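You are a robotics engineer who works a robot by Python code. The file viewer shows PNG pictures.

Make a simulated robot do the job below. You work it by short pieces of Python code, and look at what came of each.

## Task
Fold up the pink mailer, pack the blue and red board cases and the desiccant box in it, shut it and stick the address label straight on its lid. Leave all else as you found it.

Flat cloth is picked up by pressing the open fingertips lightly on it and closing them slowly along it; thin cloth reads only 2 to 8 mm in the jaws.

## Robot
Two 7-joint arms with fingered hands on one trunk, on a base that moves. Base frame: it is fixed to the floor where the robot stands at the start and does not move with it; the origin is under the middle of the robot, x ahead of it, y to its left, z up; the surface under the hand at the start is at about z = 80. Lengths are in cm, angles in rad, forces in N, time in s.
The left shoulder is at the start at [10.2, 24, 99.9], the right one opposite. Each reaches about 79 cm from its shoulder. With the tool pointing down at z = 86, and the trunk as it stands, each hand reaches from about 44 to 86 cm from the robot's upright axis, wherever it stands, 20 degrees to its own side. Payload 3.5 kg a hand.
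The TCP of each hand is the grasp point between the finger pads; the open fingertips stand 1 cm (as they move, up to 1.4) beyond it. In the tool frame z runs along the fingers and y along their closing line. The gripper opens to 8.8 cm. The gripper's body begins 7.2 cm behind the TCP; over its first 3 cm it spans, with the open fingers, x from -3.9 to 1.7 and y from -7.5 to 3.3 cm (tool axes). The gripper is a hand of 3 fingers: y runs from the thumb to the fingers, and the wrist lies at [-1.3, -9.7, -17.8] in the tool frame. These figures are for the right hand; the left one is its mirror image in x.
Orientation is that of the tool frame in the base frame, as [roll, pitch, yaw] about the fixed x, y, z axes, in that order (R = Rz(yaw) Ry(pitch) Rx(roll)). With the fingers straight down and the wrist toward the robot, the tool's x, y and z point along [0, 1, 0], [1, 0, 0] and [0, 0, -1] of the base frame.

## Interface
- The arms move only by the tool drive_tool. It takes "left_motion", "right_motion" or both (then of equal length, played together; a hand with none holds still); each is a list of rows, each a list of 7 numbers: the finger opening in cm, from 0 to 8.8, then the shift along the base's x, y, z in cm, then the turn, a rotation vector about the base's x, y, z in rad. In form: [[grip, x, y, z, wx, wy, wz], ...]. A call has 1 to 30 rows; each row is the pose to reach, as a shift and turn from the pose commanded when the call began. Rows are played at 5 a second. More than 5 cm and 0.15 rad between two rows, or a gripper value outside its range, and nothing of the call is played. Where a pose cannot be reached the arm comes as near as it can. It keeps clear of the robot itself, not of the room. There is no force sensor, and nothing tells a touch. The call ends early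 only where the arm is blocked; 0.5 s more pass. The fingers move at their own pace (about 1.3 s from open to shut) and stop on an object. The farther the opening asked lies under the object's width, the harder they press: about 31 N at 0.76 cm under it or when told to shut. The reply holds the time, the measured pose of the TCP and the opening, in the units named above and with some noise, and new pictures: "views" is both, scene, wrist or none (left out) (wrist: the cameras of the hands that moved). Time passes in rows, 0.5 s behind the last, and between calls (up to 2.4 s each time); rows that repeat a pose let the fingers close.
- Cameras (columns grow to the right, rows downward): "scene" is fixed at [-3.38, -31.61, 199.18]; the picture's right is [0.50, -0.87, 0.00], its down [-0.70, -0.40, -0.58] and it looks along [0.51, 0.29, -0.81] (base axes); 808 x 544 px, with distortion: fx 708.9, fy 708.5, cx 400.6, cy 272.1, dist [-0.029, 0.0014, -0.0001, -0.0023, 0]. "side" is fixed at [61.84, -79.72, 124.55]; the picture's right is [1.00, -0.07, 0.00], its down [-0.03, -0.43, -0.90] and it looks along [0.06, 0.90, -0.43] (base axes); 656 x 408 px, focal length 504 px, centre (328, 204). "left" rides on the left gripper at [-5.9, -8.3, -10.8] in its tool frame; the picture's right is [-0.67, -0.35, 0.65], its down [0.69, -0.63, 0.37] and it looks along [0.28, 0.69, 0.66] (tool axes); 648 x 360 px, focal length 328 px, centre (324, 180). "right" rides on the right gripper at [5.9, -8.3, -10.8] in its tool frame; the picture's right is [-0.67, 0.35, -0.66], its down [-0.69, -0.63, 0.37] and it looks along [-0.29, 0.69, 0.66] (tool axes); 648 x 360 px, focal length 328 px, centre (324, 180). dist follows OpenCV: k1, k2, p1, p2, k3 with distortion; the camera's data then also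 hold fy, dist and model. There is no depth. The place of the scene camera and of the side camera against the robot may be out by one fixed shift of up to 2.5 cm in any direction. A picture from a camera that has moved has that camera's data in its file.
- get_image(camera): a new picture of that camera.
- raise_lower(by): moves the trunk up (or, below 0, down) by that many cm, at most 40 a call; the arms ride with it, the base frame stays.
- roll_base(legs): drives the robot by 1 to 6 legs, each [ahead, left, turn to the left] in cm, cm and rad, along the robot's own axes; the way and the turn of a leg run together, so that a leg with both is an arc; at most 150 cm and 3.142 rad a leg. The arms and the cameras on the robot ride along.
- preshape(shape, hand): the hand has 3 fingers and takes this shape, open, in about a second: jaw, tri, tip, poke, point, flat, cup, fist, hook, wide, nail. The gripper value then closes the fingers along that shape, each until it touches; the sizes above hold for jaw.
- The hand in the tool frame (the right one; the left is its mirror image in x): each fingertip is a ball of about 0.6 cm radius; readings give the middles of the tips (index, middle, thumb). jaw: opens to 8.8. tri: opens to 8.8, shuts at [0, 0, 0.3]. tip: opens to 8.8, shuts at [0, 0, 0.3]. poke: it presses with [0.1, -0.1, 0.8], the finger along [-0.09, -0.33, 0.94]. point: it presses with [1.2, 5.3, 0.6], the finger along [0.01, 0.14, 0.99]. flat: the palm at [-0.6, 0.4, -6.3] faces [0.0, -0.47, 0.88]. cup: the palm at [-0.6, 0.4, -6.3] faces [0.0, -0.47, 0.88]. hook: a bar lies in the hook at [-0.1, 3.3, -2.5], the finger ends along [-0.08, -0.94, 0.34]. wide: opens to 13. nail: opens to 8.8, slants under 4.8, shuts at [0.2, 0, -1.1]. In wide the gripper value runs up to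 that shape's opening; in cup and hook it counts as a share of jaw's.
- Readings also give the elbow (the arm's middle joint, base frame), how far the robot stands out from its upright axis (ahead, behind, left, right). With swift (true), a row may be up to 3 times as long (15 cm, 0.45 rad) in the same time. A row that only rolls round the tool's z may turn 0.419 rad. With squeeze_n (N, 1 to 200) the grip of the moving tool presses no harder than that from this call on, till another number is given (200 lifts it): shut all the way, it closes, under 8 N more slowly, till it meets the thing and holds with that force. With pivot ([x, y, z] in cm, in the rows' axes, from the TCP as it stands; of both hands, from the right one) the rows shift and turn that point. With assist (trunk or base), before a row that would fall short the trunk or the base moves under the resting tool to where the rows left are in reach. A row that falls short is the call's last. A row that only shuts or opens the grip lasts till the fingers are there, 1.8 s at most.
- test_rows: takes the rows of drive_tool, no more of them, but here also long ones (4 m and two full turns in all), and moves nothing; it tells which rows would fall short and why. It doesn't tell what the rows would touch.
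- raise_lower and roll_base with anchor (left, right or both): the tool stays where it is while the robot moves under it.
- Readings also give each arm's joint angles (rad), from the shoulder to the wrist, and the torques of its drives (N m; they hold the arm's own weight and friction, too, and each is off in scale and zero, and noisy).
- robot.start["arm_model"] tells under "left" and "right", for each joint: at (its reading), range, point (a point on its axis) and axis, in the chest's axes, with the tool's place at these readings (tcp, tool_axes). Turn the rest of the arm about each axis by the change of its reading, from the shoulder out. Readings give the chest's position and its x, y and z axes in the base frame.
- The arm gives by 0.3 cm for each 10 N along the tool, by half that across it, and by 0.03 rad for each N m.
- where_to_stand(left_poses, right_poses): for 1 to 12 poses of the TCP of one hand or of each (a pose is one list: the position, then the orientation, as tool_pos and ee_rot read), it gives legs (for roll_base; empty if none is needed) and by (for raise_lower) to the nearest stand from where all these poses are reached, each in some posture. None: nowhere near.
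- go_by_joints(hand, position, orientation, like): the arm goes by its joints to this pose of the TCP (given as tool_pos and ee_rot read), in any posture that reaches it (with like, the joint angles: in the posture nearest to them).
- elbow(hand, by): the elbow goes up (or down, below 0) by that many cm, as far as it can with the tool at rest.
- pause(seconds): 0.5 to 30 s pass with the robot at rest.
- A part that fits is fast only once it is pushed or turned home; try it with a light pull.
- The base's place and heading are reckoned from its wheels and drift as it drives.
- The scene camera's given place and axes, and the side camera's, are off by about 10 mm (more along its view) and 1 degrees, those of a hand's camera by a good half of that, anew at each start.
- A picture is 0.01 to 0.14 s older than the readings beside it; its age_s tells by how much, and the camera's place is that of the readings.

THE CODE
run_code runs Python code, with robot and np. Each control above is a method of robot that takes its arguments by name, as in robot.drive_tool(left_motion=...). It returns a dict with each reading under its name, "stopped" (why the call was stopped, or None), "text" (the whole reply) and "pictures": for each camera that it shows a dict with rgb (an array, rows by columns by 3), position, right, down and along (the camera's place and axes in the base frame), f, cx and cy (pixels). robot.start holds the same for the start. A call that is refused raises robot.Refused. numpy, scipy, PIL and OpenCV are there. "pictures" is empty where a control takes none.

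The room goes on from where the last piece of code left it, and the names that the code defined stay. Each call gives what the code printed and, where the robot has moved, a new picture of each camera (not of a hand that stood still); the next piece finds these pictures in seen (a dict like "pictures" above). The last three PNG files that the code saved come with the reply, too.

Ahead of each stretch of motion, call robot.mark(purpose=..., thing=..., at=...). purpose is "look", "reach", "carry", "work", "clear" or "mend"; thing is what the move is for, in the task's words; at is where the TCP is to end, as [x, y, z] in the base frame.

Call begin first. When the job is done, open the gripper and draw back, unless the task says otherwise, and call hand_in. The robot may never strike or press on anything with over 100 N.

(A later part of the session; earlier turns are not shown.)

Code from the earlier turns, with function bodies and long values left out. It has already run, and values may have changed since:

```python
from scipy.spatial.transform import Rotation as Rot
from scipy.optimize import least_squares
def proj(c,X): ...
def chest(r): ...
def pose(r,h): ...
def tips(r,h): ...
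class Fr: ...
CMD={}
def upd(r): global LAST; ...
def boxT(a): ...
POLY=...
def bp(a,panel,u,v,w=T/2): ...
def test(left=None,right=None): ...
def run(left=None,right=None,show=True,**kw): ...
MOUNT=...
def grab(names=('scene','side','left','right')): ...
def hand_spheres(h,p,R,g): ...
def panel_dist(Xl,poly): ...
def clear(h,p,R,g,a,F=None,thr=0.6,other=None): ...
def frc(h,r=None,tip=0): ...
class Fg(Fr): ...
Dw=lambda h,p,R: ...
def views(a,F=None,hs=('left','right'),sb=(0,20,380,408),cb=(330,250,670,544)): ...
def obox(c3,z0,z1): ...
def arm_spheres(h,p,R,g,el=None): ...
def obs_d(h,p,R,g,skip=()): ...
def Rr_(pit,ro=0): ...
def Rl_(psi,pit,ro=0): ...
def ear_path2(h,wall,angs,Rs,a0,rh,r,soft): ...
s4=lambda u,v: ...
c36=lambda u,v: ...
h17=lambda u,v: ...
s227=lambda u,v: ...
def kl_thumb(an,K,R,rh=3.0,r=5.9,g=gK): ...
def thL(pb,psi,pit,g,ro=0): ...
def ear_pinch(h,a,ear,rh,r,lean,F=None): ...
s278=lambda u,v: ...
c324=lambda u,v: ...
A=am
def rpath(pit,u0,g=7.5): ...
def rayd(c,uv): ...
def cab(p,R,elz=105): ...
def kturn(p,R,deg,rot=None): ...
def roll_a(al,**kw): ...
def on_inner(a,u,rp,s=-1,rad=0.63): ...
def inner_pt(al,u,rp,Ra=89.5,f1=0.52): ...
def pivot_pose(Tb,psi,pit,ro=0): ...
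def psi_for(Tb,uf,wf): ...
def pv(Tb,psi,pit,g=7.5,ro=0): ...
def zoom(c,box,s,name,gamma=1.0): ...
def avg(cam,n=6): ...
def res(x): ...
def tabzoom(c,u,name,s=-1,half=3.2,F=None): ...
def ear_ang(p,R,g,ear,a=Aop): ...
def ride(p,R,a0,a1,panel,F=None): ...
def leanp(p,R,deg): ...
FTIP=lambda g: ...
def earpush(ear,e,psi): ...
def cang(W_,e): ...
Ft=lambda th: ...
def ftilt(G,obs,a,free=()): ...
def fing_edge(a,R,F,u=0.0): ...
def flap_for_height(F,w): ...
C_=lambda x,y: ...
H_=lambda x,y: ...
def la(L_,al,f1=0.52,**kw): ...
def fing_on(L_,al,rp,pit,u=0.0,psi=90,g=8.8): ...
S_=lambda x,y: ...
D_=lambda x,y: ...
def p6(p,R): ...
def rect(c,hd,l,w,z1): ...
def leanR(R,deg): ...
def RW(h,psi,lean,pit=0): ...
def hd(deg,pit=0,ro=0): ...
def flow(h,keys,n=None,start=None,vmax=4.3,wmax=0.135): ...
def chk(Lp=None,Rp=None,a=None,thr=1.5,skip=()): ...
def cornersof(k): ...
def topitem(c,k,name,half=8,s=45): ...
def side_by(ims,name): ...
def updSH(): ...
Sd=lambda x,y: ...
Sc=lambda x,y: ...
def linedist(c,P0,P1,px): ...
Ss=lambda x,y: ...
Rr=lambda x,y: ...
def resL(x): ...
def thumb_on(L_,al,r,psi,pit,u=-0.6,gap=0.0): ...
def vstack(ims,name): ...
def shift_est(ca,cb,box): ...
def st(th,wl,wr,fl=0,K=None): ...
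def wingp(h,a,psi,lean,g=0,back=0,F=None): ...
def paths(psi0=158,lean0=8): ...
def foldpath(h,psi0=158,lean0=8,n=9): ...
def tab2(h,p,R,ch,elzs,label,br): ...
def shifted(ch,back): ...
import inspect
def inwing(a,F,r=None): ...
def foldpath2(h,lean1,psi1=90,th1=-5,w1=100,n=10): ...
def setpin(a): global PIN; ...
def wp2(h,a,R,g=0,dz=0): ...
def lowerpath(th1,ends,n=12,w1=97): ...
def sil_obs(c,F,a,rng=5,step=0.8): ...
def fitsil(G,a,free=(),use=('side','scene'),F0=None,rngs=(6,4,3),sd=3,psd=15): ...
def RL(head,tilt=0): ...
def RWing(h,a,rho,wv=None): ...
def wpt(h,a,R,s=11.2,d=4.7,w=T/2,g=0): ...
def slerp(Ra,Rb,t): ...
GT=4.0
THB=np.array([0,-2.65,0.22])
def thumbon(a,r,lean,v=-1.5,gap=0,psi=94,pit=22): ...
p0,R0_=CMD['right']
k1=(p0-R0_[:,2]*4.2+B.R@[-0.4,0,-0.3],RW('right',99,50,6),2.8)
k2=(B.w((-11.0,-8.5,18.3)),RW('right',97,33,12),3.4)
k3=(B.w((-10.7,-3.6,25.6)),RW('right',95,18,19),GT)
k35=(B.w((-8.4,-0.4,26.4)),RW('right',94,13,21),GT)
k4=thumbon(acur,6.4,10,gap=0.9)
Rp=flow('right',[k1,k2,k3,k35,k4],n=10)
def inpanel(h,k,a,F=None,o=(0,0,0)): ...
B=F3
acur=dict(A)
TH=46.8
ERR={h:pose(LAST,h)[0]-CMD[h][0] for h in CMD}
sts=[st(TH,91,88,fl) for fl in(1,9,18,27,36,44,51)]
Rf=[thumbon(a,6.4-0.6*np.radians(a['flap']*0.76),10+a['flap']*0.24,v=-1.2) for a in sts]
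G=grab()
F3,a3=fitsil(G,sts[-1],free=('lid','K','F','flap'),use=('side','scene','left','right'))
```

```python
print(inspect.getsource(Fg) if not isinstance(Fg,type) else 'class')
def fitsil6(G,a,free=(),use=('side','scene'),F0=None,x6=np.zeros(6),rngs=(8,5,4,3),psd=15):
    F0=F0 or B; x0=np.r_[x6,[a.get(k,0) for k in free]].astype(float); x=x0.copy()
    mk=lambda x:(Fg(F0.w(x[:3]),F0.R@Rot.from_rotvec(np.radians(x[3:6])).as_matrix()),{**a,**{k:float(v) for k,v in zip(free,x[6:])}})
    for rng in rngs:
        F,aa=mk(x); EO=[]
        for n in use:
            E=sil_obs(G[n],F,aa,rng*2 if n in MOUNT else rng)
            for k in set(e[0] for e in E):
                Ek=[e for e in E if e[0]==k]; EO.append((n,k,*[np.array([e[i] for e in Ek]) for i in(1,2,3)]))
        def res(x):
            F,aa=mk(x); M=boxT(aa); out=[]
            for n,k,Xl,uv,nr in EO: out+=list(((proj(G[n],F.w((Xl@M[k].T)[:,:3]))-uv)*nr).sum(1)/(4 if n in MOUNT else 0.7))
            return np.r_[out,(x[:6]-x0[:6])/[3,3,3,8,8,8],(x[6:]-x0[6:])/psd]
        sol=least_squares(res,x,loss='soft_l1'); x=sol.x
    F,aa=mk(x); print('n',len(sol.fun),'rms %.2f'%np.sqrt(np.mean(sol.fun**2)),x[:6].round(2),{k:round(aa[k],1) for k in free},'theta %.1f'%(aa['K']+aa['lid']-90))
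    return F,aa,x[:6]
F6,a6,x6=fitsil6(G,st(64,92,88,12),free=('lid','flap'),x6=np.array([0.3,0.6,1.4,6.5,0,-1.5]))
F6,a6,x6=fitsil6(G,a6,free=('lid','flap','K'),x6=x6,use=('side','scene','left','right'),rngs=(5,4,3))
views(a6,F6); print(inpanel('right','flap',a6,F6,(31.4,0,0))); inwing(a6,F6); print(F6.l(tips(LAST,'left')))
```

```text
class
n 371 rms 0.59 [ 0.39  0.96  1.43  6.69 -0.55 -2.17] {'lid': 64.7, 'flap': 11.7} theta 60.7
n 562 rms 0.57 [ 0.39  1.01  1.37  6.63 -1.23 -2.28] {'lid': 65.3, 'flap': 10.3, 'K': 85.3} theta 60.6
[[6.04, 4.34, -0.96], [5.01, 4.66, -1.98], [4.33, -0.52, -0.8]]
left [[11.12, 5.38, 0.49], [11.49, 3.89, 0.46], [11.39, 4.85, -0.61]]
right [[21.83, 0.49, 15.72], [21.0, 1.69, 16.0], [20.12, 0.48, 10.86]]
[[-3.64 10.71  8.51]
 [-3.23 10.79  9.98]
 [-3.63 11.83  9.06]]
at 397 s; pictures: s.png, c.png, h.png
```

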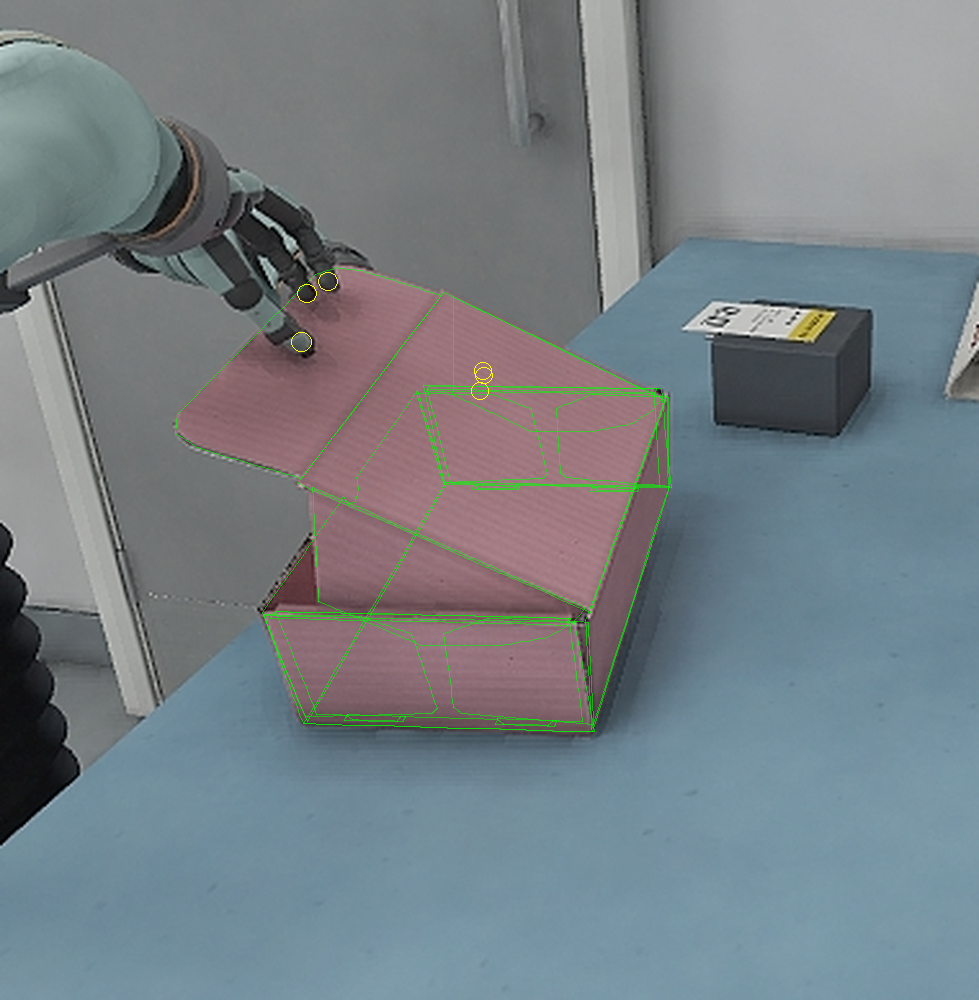

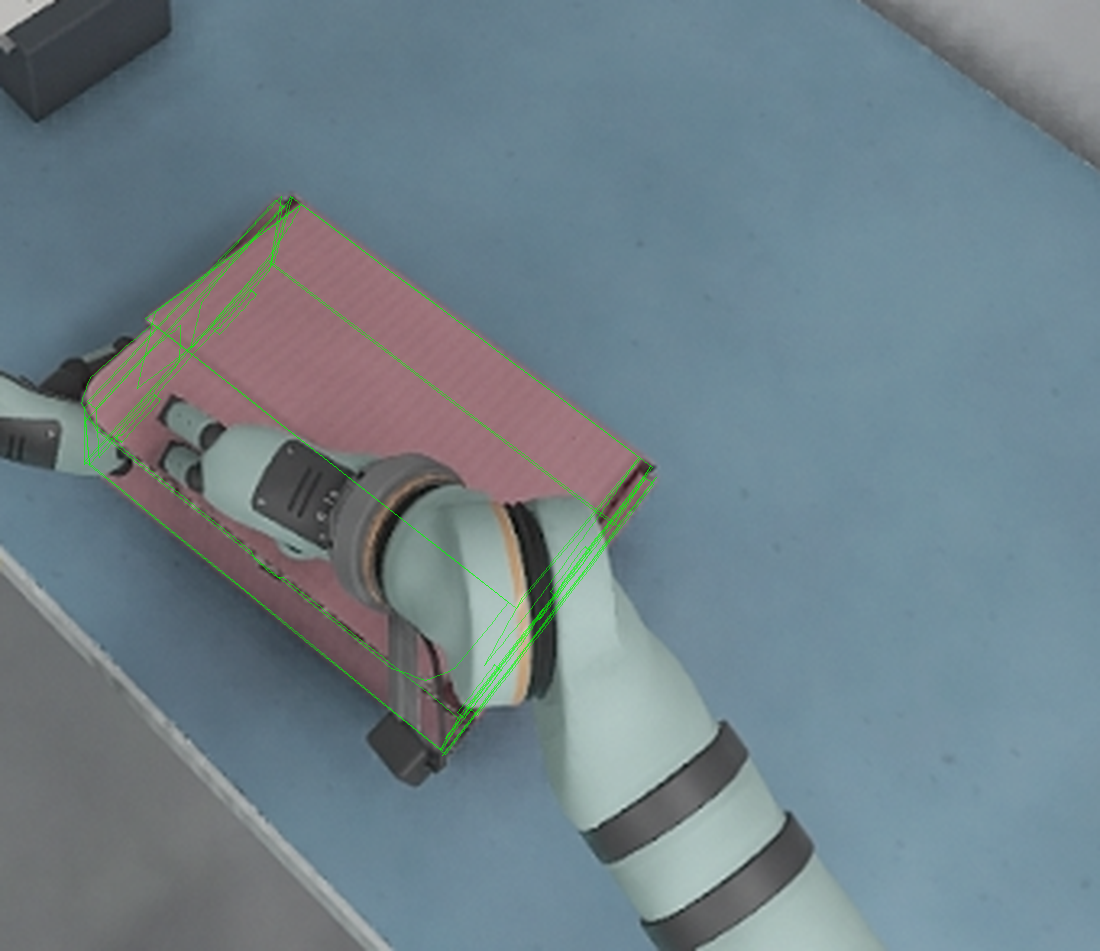

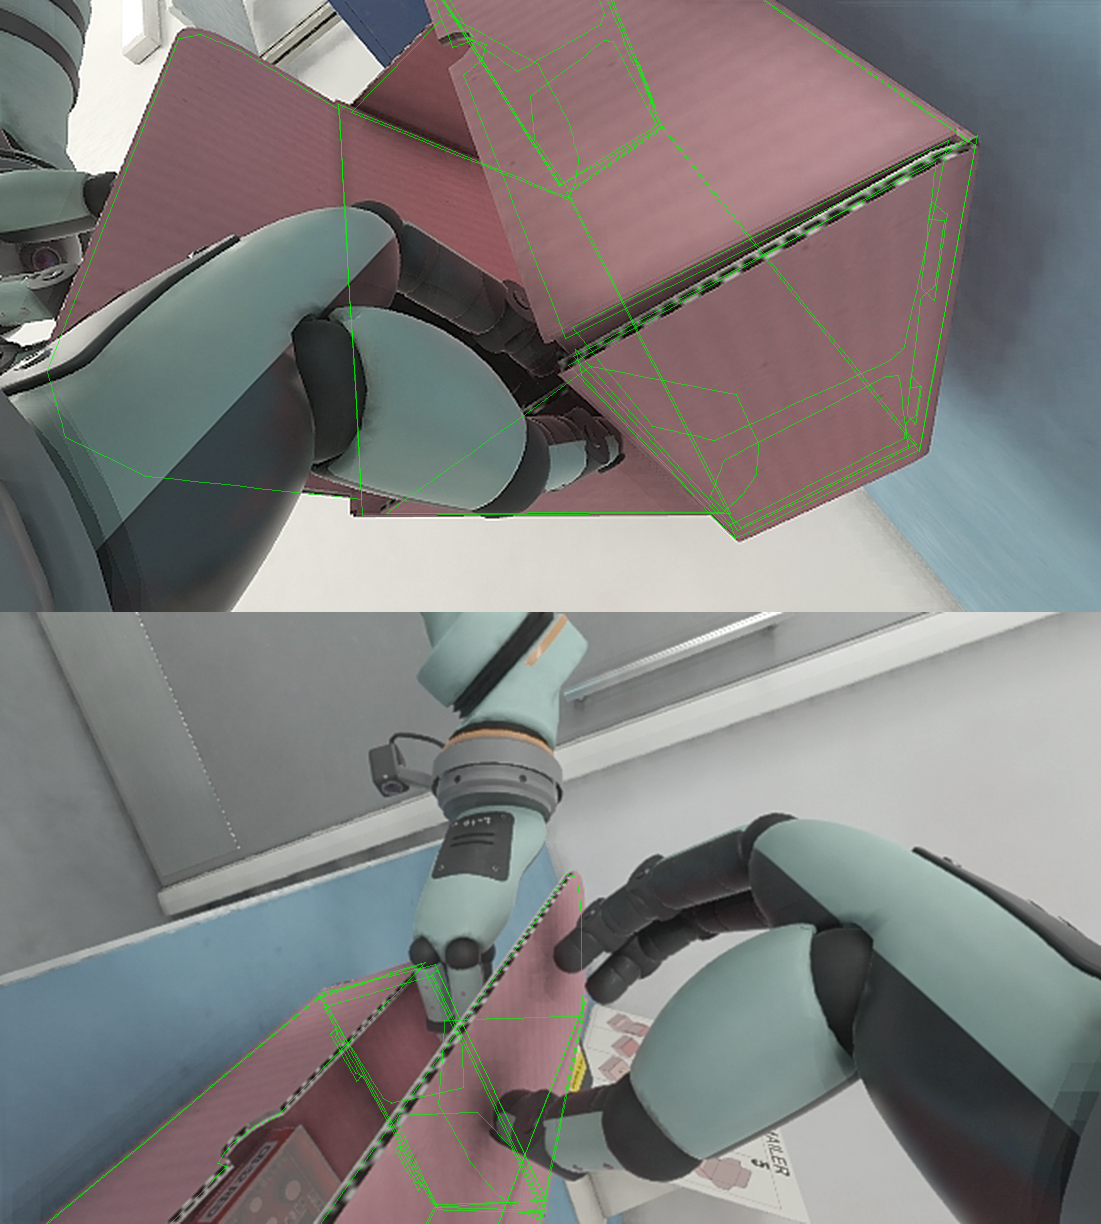

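```python
a_=st(47,91,88,4); end=thumbon(a_,6.1,11,v=0.0)
Rp=flow('right',[(Rf[4][0],Rf[4][1],GT),(Rf[2][0]+B.R@[0.2,0.6,0],Rf[2][1],GT),end],n=7)
print([B.l(p).round(1).tolist() for p,_,_ in Rp])
robot.mark(purpose='mend',thing='pink mailer',at=[float(x) for x in Rp[-1][0]])
r=run(None,Rp)
G=grab()
F6,a6,x6=fitsil6(G,a_,free=('lid','flap'))
F6,a6,x6=fitsil6(G,a6,free=('lid','flap','K'),x6=x6,use=('side','scene','left','right'),rngs=(5,4,3))
views(a6,F6); print(inpanel('right','flap',a6,F6,(31.4,0,0))); inwing(a6,F6)
```

```text
[[-9.2, 1.0, 19.7], [-9.1, 1.0, 20.5], [-9.0, 1.1, 21.4], [-8.5, 1.4, 22.2], [-8.1, 1.7, 22.9], [-7.6, 2.1, 23.5], [-7.3, 2.2, 23.8]]
NOTE ["right joints allow a turn about the tool's z of: [0.698, -6.283]"]
t 399.3 stopped None
left jaw tcp [-3.19 11.26 11.75] err(B) [-0.48  0.22  0.19] rot [-0.22  0.05  0.3 ] open 0.0
   tips [[-3.04, 10.84, 11.04], [-2.65, 10.74, 12.52], [-3.0, 11.89, 11.72]] tool [[-0.65, 0.42, 0.32], [0.88, 0.53, 0.31], [0.02, -0.63, 0.19]]
   q [0.187, 0.822, -0.452, 2.21, 0.377, -0.525, -0.752] tau [5.46, 5.66, 4.63, 4.23, -0.01, 0.46, -0.04] elb [10.04, 34.29, 94.69]
right wide tcp [-7.6   2.55 23.84] err(B) [-0.28  0.3   0.08] rot [-0.08 -0.32 -0.42] open 3.97
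   tips [[-8.34, 4.98, 24.23], [-6.92, 5.16, 24.65], [-7.31, 0.12, 22.65]] tool [[0.49, 2.49, 0.43], [-0.99, 2.62, 0.34], [0.1, -2.71, 0.23]]
   q [1.25, 0.597, -0.824, 1.759, -1.812, 1.105, 2.243] tau [12.53, 3.03, 6.32, 1.0, 0.1, -0.42, 0.02] elb [21.45, -45.91, 108.52]
n 366 rms 0.55 [-0.93 -0.48 -0.07 -0.32 -0.3  -5.13] {'lid': 50.8, 'flap': 2.6} theta 46.8
n 522 rms 0.59 [-0.92 -0.47 -0.12 -0.54 -0.86 -5.09] {'lid': 51.3, 'flap': 2.2, 'K': 85.3} theta 46.5
[[7.56, 4.56, -1.26], [6.77, 4.87, -2.48], [5.4, -0.18, -0.97]]
left [[10.91, 5.4, 0.31], [11.62, 4.04, 0.42], [11.42, 4.91, -0.73]]
right [[23.3, 1.62, 15.91], [22.56, 2.88, 16.16], [21.13, 1.24, 11.17]]
at 399 s; pictures: scene, right, side, s.png, c.png, h.png
```

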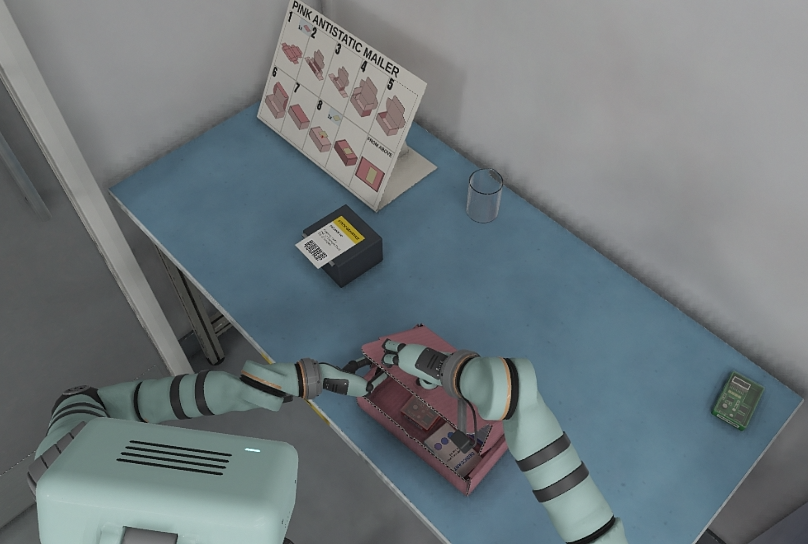

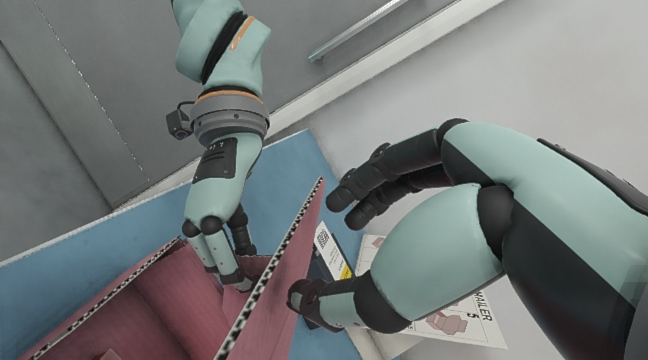

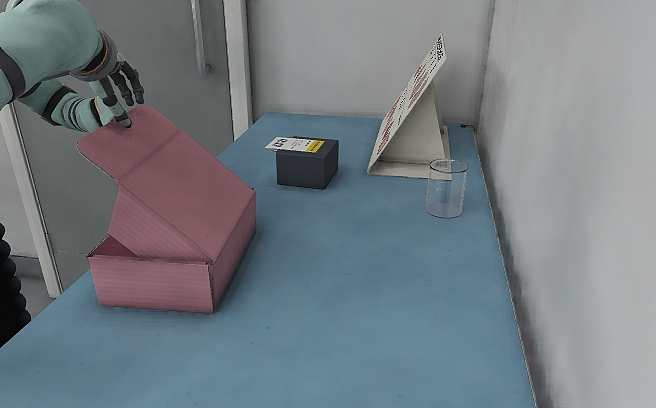

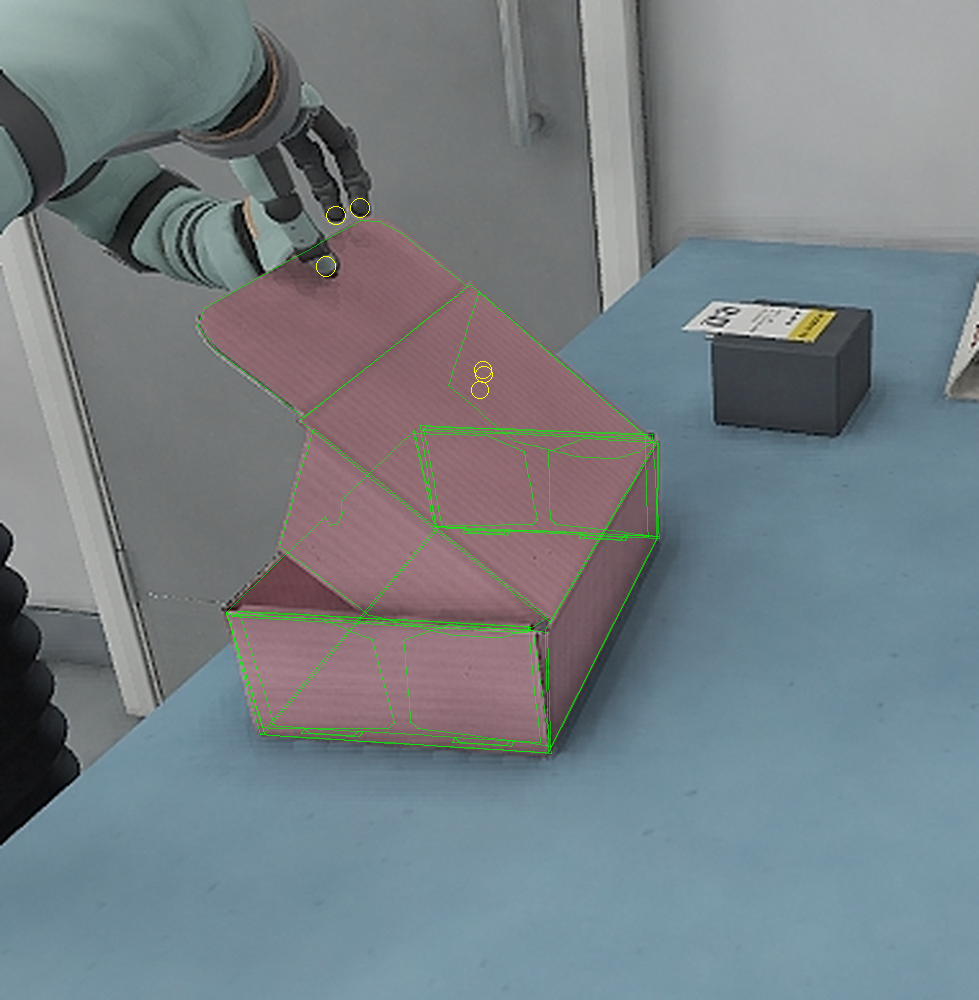

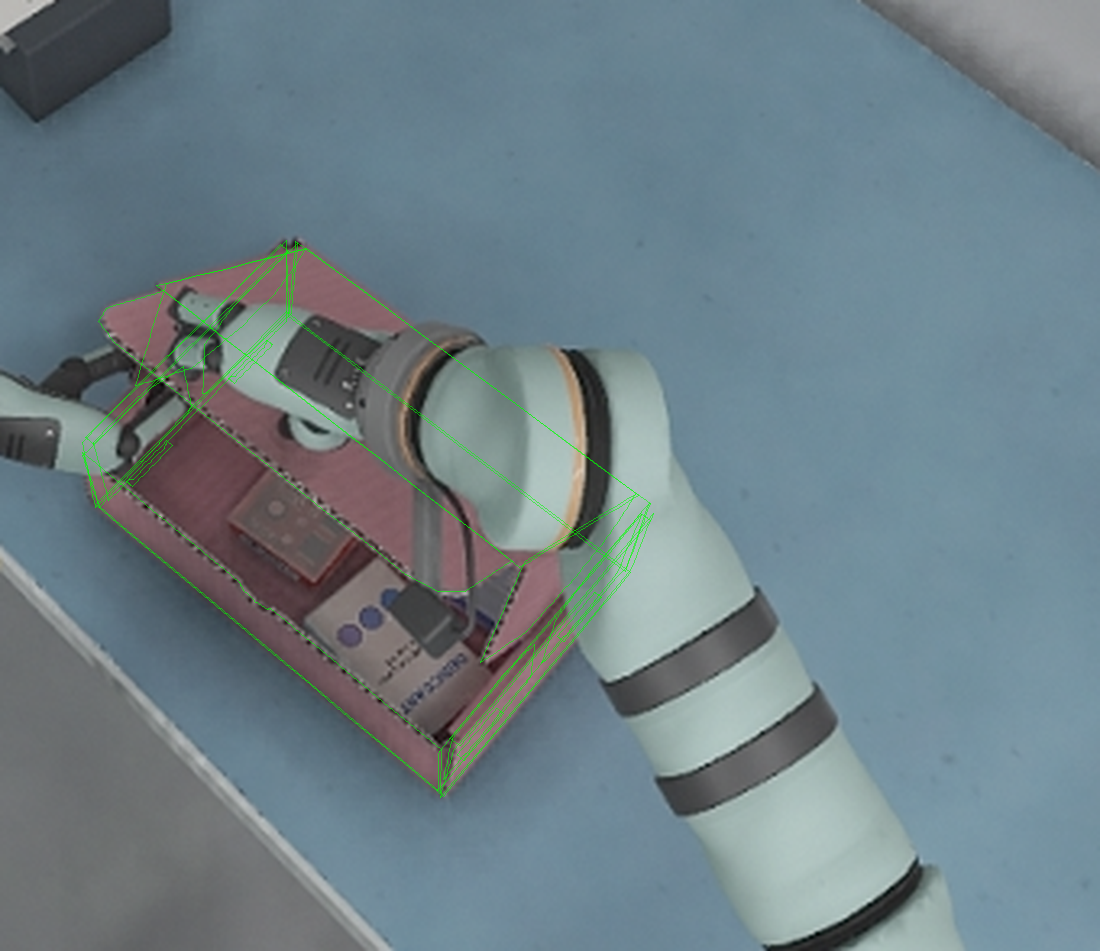

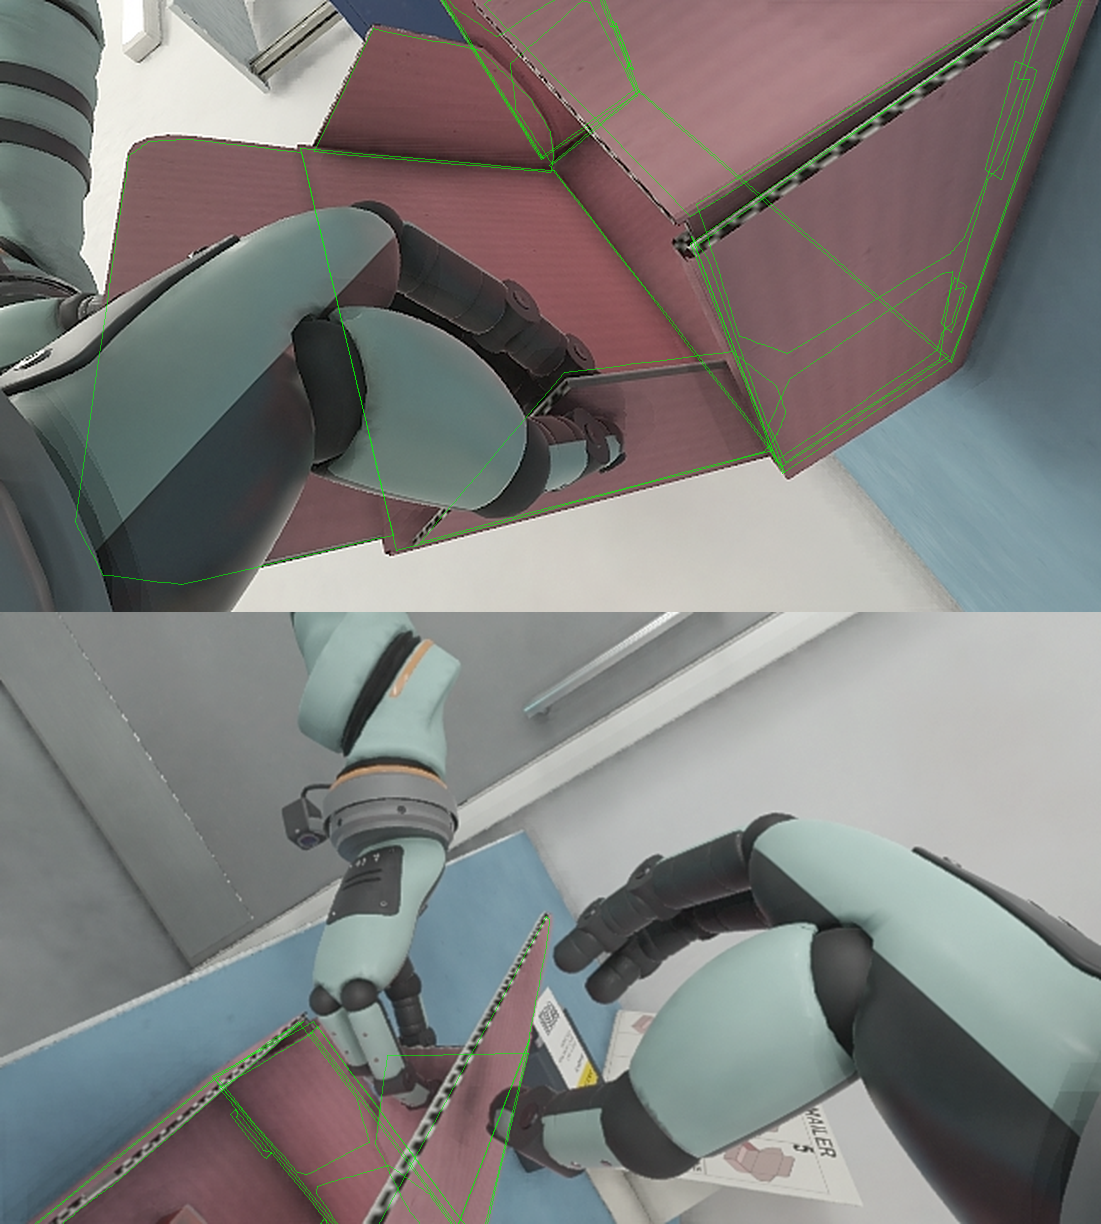

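```python
F3,a3=fitsil(G,a6,free=('lid','flap','K','F'),use=('side','scene','left','right'),F0=Fr(B.w([x6[0],x6[1],0]),B.yaw+np.radians(x6[5])),rngs=(4,3))
B=F3; A.update(K=85.6,F=86,lid=51.2,WL=88,WR=88,flap=2); acur=dict(A); TH=46.8
print(B.o,B.yaw,inpanel('right','flap',acur,B,(31.4,0,0)),B.l(tips(LAST,'left')))
def pdist(h,p,R,g,a,k,names=None):
    N,X,rad=hand_spheres(h,p,R,g); idx=[i for i,s in enumerate(N) if names is None or s.startswith(names)]
    Xb=np.c_[B.l(X),np.ones(len(X))][idx]; d=panel_dist((Xb@np.linalg.inv(boxT(a)[k]).T)[:,:3],POLY[k])-rad[idx]; return d.min(),N[idx[d.argmin()]]
def THG(g): t=g/8.8; return np.array([0,-0.7-4.22*t,0.3-0.18*t])
def prop(lean,pit,g,th=48.5,v=10.3,psi=90):
    R=RW('left',psi,lean,pit); a=st(th,88,88,0)
    def f(x):
        p=B.w((x[0],v,x[1]))-R@THG(g); return [pdist('left',p,R,g,a,'L1','th')[0],pdist('left',p,R,g,a,'WL','th')[0]]
    x=least_squares(f,[-4,8.9],diff_step=0.01).x; return B.w((x[0],v,x[1]))-R@THG(g),R,g,x
for lean,pit,g in((75,45,3),(68,50,3),(68,50,5),(65,60,3),(62,45,3)):
    p,R,g,x=prop(lean,pit,g); print(lean,pit,g,x.round(2),'Dw',Dw('left',p,R),clear('left',p,R,g,st(48.5,88,88,0),thr=3.0),obs_d('left',p,R,g))
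    print('    flap',[round(pdist('left',p,R,g,st(48.5,88,88,fl),'flap')[0],1) for fl in(60,80,95,105,115)])
    tab2('left',p,R,chest(LAST),(92,96,100),'    ',-1)
```

```text
n 516 rms 0.65 vs B [-0.96 -0.47  0.  ] -5.06 {'lid': 51.2, 'flap': 2.6, 'K': 86.0, 'F': 86.6} theta 47.2
[ 44.93 -11.22  80.11] -0.19006865362814482 [[7.58, 4.78, -0.94], [6.8, 5.08, -2.18], [5.44, 0.02, -0.71]] [[-3.07 11.08 11.04]
 [-2.67 11.01 12.52]
 [-3.12 12.13 11.72]]
75 45 3 [-3.04  8.45] Dw 45.2 ['table:cam 1.47', 'F:ix1 0.91', 'FL:th1 0.34', 'L:th1 0.03', 'L1:th1 0.00', 'L2:th1 0.00', 'WL:th0 0.00'] {}
    flap [np.float64(3.9), np.float64(2.0), np.float64(1.0), np.float64(0.7), np.float64(0.6)]
     | 92 [2.56 -1.42 -2.39] | 96 [2.77 -1.21 -2.63] | 100 [3.02 -1.08 -2.87]
68 50 3 [-3.17  8.39] Dw 46.7 ['table:cam 1.62', 'F:ix1 1.41', 'FL:th1 0.33', 'L:th1 0.09', 'L1:th1 0.00', 'L2:th1 0.00', 'WL:th0 0.00'] {}
    flap [np.float64(3.3), np.float64(1.3), np.float64(0.5), np.float64(0.3), np.float64(0.4)]
     | 92 [2.62 -1.59 -2.20] | 96 [2.83 -1.37 -2.45] | 100 [3.06 -1.24 -2.68]
68 50 5 [-2.92  8.28] Dw 46.1 ['table:cam 1.78', 'F:ix0 1.47', 'FL:th1 0.34', 'L:th1 0.12', 'L1:th1 0.00', 'L2:th1 0.00', 'WL:th0 0.00'] {}
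    flap [np.float64(2.9), np.float64(1.1), np.float64(0.5), np.float64(0.4), np.float64(1.2)]
     | 92 [2.61 -1.55 -2.21] | 96 [2.82 -1.34 -2.45] | 100 [3.05 -1.21 -2.68]
65 60 3 [-3.42  8.47] Dw 49.8 ['table:cam 0.96', 'F:ix1 1.65', 'FL:th1 0.32', 'L:th1 0.12', 'L1:th1 0.00', 'L2:th1 0.01', 'WL:th0 0.00'] {}
    flap [np.float64(3.2), np.float64(1.2), np.float64(0.4), np.float64(0.2), np.float64(0.6)]
     | 92 [2.80 -1.95 -2.03] | 96 [3.00 -1.69 -2.32] | 100 [-3.05 -1.56 -2.55]
62 45 3 [-3.03  8.22] Dw 45.2 ['table:cam 2.50', 'F:ix1 1.81', 'FL:th1 0.34', 'L:th1 0.16', 'L1:th1 0.00', 'L2:th1 0.00', 'WL:th1 0.00'] {}
    flap [np.float64(2.6), np.float64(0.7), np.float64(-0.0), np.float64(-0.0), np.float64(0.1)]
     | 92 [2.51 -1.46 -2.09] | 96 [2.72 -1.24 -2.33] | 100 [2.95 -1.10 -2.56]
at 399 s; pictures: none, as the robot has not moved
```

```python
A.update(WL=87); acur=dict(A); setpin(acur); print(PIN['left']); inwing(acur,B)
ERR={h:pose(LAST,h)[0]-CMD[h][0] for h in CMD}; print({h:ERR[h]@B.R for h in ERR})
Rn=B.R.T@CMD['left'][1]; print(Rn.round(2))
for th,ln,pit in((47,75,0),(42,80,0),(38,80,0),(38,80,8),(35,78,8),(38,84,8),(40,86,12)):
    a=st(th,89,88,0); R=RW('left',90,ln,pit); p,R,g=wp2('left',a,R); p=p+ERR['left']
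    print(th,ln,pit,B.l(p).round(1),Dw('left',p,R),[(fl,round(float(pdist('left',p,R,0,st(th,89,88,fl),'flap')[0]),1)) for fl in(60,70,80,90,100)],clear('left',p,R,0,a,thr=2))
    tab2('left',p,R,chest(LAST),(91,95,99),'    ',-1)
for nm,fl,ln in(('s',0,8),('m',45,18),('e',85,25)):
    a=st(38,89,88,fl); k=thumbon(a,6.4-fl/100,ln,v=8.8); pl=wp2('left',a,RW('left',90,80,8))
    print(nm,B.l(k[0]).round(1),Dw('right',*k[:2]),clear('right',*k,a,thr=1.5,other=pl)); tab2('right',*k[:2],chest(LAST),(102,108,114),'   ',1)
```

```text
[26.37 16.14  0.31  1.  ]
left [[10.81, 5.57, 0.6], [11.53, 4.22, 0.6], [11.31, 5.17, -0.47]]
right [[23.31, 1.33, 16.13], [22.58, 2.6, 16.39], [21.17, 1.01, 11.38]]
{'left': array([-0.5 ,  0.18,  0.19]), 'right': array([-0.31,  0.27,  0.08])}
[[ 0.26  0.09  0.96]
 [ 0.02 -1.    0.09]
 [ 0.97  0.   -0.26]]
47 75 0 [-3.3 11.3 11.7] 32.1 [(60, 0.5), (70, -0.1), (80, -0.5), (90, -0.5), (100, -0.2)] ['WL:thtip -0.08']
     | 91 [1.00 -0.62 -1.45] | 95 [0.71 -0.44 -1.11] | 99 [0.26 -0.35 -0.57]
42 80 0 [-2.9 11.3 12.6] 32.4 [(60, 1.8), (70, 1.0), (80, 0.3), (90, -0.2), (100, -0.2)] ['WL:thtip -0.08']
     | 91 [0.99 -0.51 -1.56] | 95 [0.59 -0.34 -1.10] | 99 [-0.04 -0.29 -0.38]
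38 80 0 [-2.5 11.3 13.4] 32.2 [(60, 2.4), (70, 1.5), (80, 0.7), (90, -0.0), (100, -0.3)] ['WL:thtip -0.08']
     | 91 [1.00 -0.54 -1.53] | 95 [0.63 -0.37 -1.12] | 99 [0.07 -0.31 -0.46]
38 80 8 [-2.5 11.4 13.4] 34.0 [(60, 2.7), (70, 1.8), (80, 0.9), (90, -0.0), (100, -0.4)] ['WL:thtip -0.09']
     | 91 [1.49 -0.63 -1.93] | 95 [1.43 -0.38 -1.87] | 99 [1.21 -0.16 -1.66]
35 78 8 [-2.2 11.4 13.9] 33.8 [(60, 2.8), (70, 1.9), (80, 1.0), (90, 0.1), (100, -0.4)] ['WL:thtip -0.09']
     | 91 [1.46 -0.69 -1.83] | 95 [1.39 -0.44 -1.76] | 99 [1.21 -0.23 -1.57]
38 84 8 [-2.5 11.4 13.4] 34.4 [(60, 3.2), (70, 2.2), (80, 1.3), (90, 0.3), (100, -0.3)] ['WL:thtip -0.09']
     | 91 [1.57 -0.55 -2.11] | 95 [1.55 -0.29 -2.10] | 99 [1.43 -0.06 -1.99]
40 86 12 [-2.7 11.4 13. ] 35.7 [(60, 3.3), (70, 2.3), (80, 1.3), (90, 0.4), (100, -0.4)] ['WL:thtip -0.10']
     | 91 [1.82 -0.61 -2.36] | 95 [2.01 -0.35 -2.55] | 99 [2.64 -0.16 3.11]
s [-4.5 11.  26.7] 48.0 ['flap:thtip 0.13']
    | 102 [-2.69 1.76 1.93] | 108 [-2.06 1.26 2.28] | 114 [-1.68 0.94 2.39]
m [-7.1 11.  22.5] 43.9 ['flap:thtip -0.05']
    | 102 [-2.39 1.29 2.26] | 108 [-2.12 0.97 2.49] | 114 [-1.91 0.70 2.65]
e [-6.5 11.  18.6] 43.5 ['flap:thtip -0.20', 'hand:thtip-mi2 1.44']
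    | 102 [-2.37 1.05 2.32] | 108 [-2.19 0.78 2.57] | 114 [-2.09 0.52 2.82]
at 399 s; pictures: none, as the robot has not moved
```

```python
def thumbon(a,r,lean,v=-1.5,gap=0,psi=94,pit=22):
    R=RW('right',psi,lean,pit); X=B.w(bp(a,'flap',31.4+r,v,-0.72-gap)); return (X-R@THB-ERR['right'],R,GT)
ERR['right']=B.R@np.array([-0.3,0.22,0.2]); TH=38
Lp=[];Rp=[];As=[]; RL0=CMD['left'][1]; RR0=CMD['right'][1]
for t,gap in((0.1,0.5),(0.35,0.9),(0.6,0.9),(0.85,0.8),(1,0.4)):
    a=st(46.9+(TH-46.9)*t,87+2.5*t,88,2); As.append(a)
    Lp.append(wp2('left',a,slerp(RL0,RW('left',90,79,-1),t))); Rp.append(thumbon(a,5.45+0.95*t,11-3*t,v=8.7*t,gap=gap))
rr=lambda fl:6.4-0.62*np.radians(fl*0.8)
sts=[st(TH,89.5,88,fl) for fl in(4,12,21,30)]
Rf=[thumbon(a,rr(a['flap']),8+a['flap']*0.2,v=8.7) for a in sts]
chk(Lp,Rp,As,thr=1.2); test(Lp,Rp+Rf)
robot.mark(purpose='work',thing='tuck flap of the mailer lid',at=[float(x) for x in Rf[-1][0]])
r=run(Lp,Rp+Rf)
G=grab()
F6,a6,x6=fitsil6(G,sts[-1],free=('lid','flap'))
F6,a6,x6=fitsil6(G,a6,free=('lid','flap','K'),x6=x6,use=('side','scene','left','right'),rngs=(5,4,3))
views(a6,F6); print(inpanel('right','flap',a6,F6,(31.4,0,0))); inwing(a6,F6); print(frc('right',tip=2),frc('left'))
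```

```text
0 L [-2.7 11.3 11.7] Dw32 ['WL:thtip -0.26']  R [-6.   3.  24.3] Dw42 ['flap:thtip 0.63']
1 L [-2.5 11.2 12.1] Dw32 ['WL:thtip -0.26']  R [-5.2  5.2 25.3] Dw44 ['flap:thtip 1.04']
2 L [-2.4 11.2 12.5] Dw32 ['WL:thtip -0.26']  R [-4.7  7.4 26. ] Dw46 ['flap:thtip 1.06']
3 L [-2.2 11.1 13. ] Dw32 ['WL:thtip -0.26']  R [-4.3  9.5 26.6] Dw47 ['flap:thtip 0.97']
4 L [-2.  11.1 13.2] Dw32 ['WL:thtip -0.26']  R [-4.2 10.8 26.7] Dw48 ['flap:thtip 0.58']
every row is in reach
left fingertips at the last pose, as now bent (base frame): [[44.6, -0.2, 92.9], [44.9, -0.4, 94.3], [44.8, 0.8, 93.5]]
right fingertips at the last pose, as now bent (base frame): [[39.8, 3.4, 104.8], [41.3, 3.3, 105.3], [40.1, -1.6, 103.3]]
NOTE ["left joints allow a turn about the tool's z of: [3.665, -1.92]", "right joints allow a turn about the tool's z of: [0.524, -2.094]"]
t 401.5 stopped None
left jaw tcp [-2.58 11.3  13.41] err(B) [-0.54  0.18  0.21] rot [-0.1  -0.13  0.59] open 0.0
   tips [[-2.33, 10.98, 12.92], [-2.18, 10.84, 14.2], [-2.41, 11.93, 13.4]] tool [[-0.44, 0.33, 0.33], [0.85, 0.47, 0.23], [0.02, -0.63, 0.19]]
   q [0.227, 0.894, -0.475, 2.189, 0.379, -0.396, -0.803] tau [7.8, 6.21, 7.05, 5.16, -0.28, 0.89, -0.09] elb [11.65, 35.63, 96.06]
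right wide tcp [-6.87 11.05 24.21] err(B) [-0.3   0.21  0.15] rot [-0.24 -0.49 -0.21] open 3.86
   tips [[-7.64, 13.49, 24.55], [-6.25, 13.68, 25.05], [-6.27, 8.76, 23.17]] tool [[0.49, 2.49, 0.43], [-0.99, 2.62, 0.34], [-0.17, -2.58, 0.22]]
   q [1.375, 0.387, -0.923, 1.639, -2.051, 1.004, 2.506] tau [12.07, 1.97, 4.46, 0.61, 0.19, 0.08, 0.11] elb [24.51, -39.5, 109.6]
n 320 rms 0.69 [ 0.94 -0.56  0.86 -0.67 -7.17 -3.99] {'lid': 46.0, 'flap': 7.7} theta 41.6
n 406 rms 0.70 [ 0.96 -0.52  0.84 -0.71 -7.51 -4.05] {'lid': 46.3, 'flap': 7.1, 'K': 85.3} theta 41.6
[[7.04, 13.17, -0.92], [6.17, 13.46, -2.1], [4.84, 8.56, -0.69]]
left [[11.05, 5.09, 0.3], [11.77, 4.01, 0.43], [11.48, 4.83, -0.65]]
right [[22.81, 0.99, 24.54], [22.1, 2.28, 24.78], [20.6, 0.87, 19.93]]
[ 1.28 -0.43  4.28] [ -1.59  -6.75 -13.42]
at 401 s; pictures: scene, right, left, side, s.png, c.png, h.png
```

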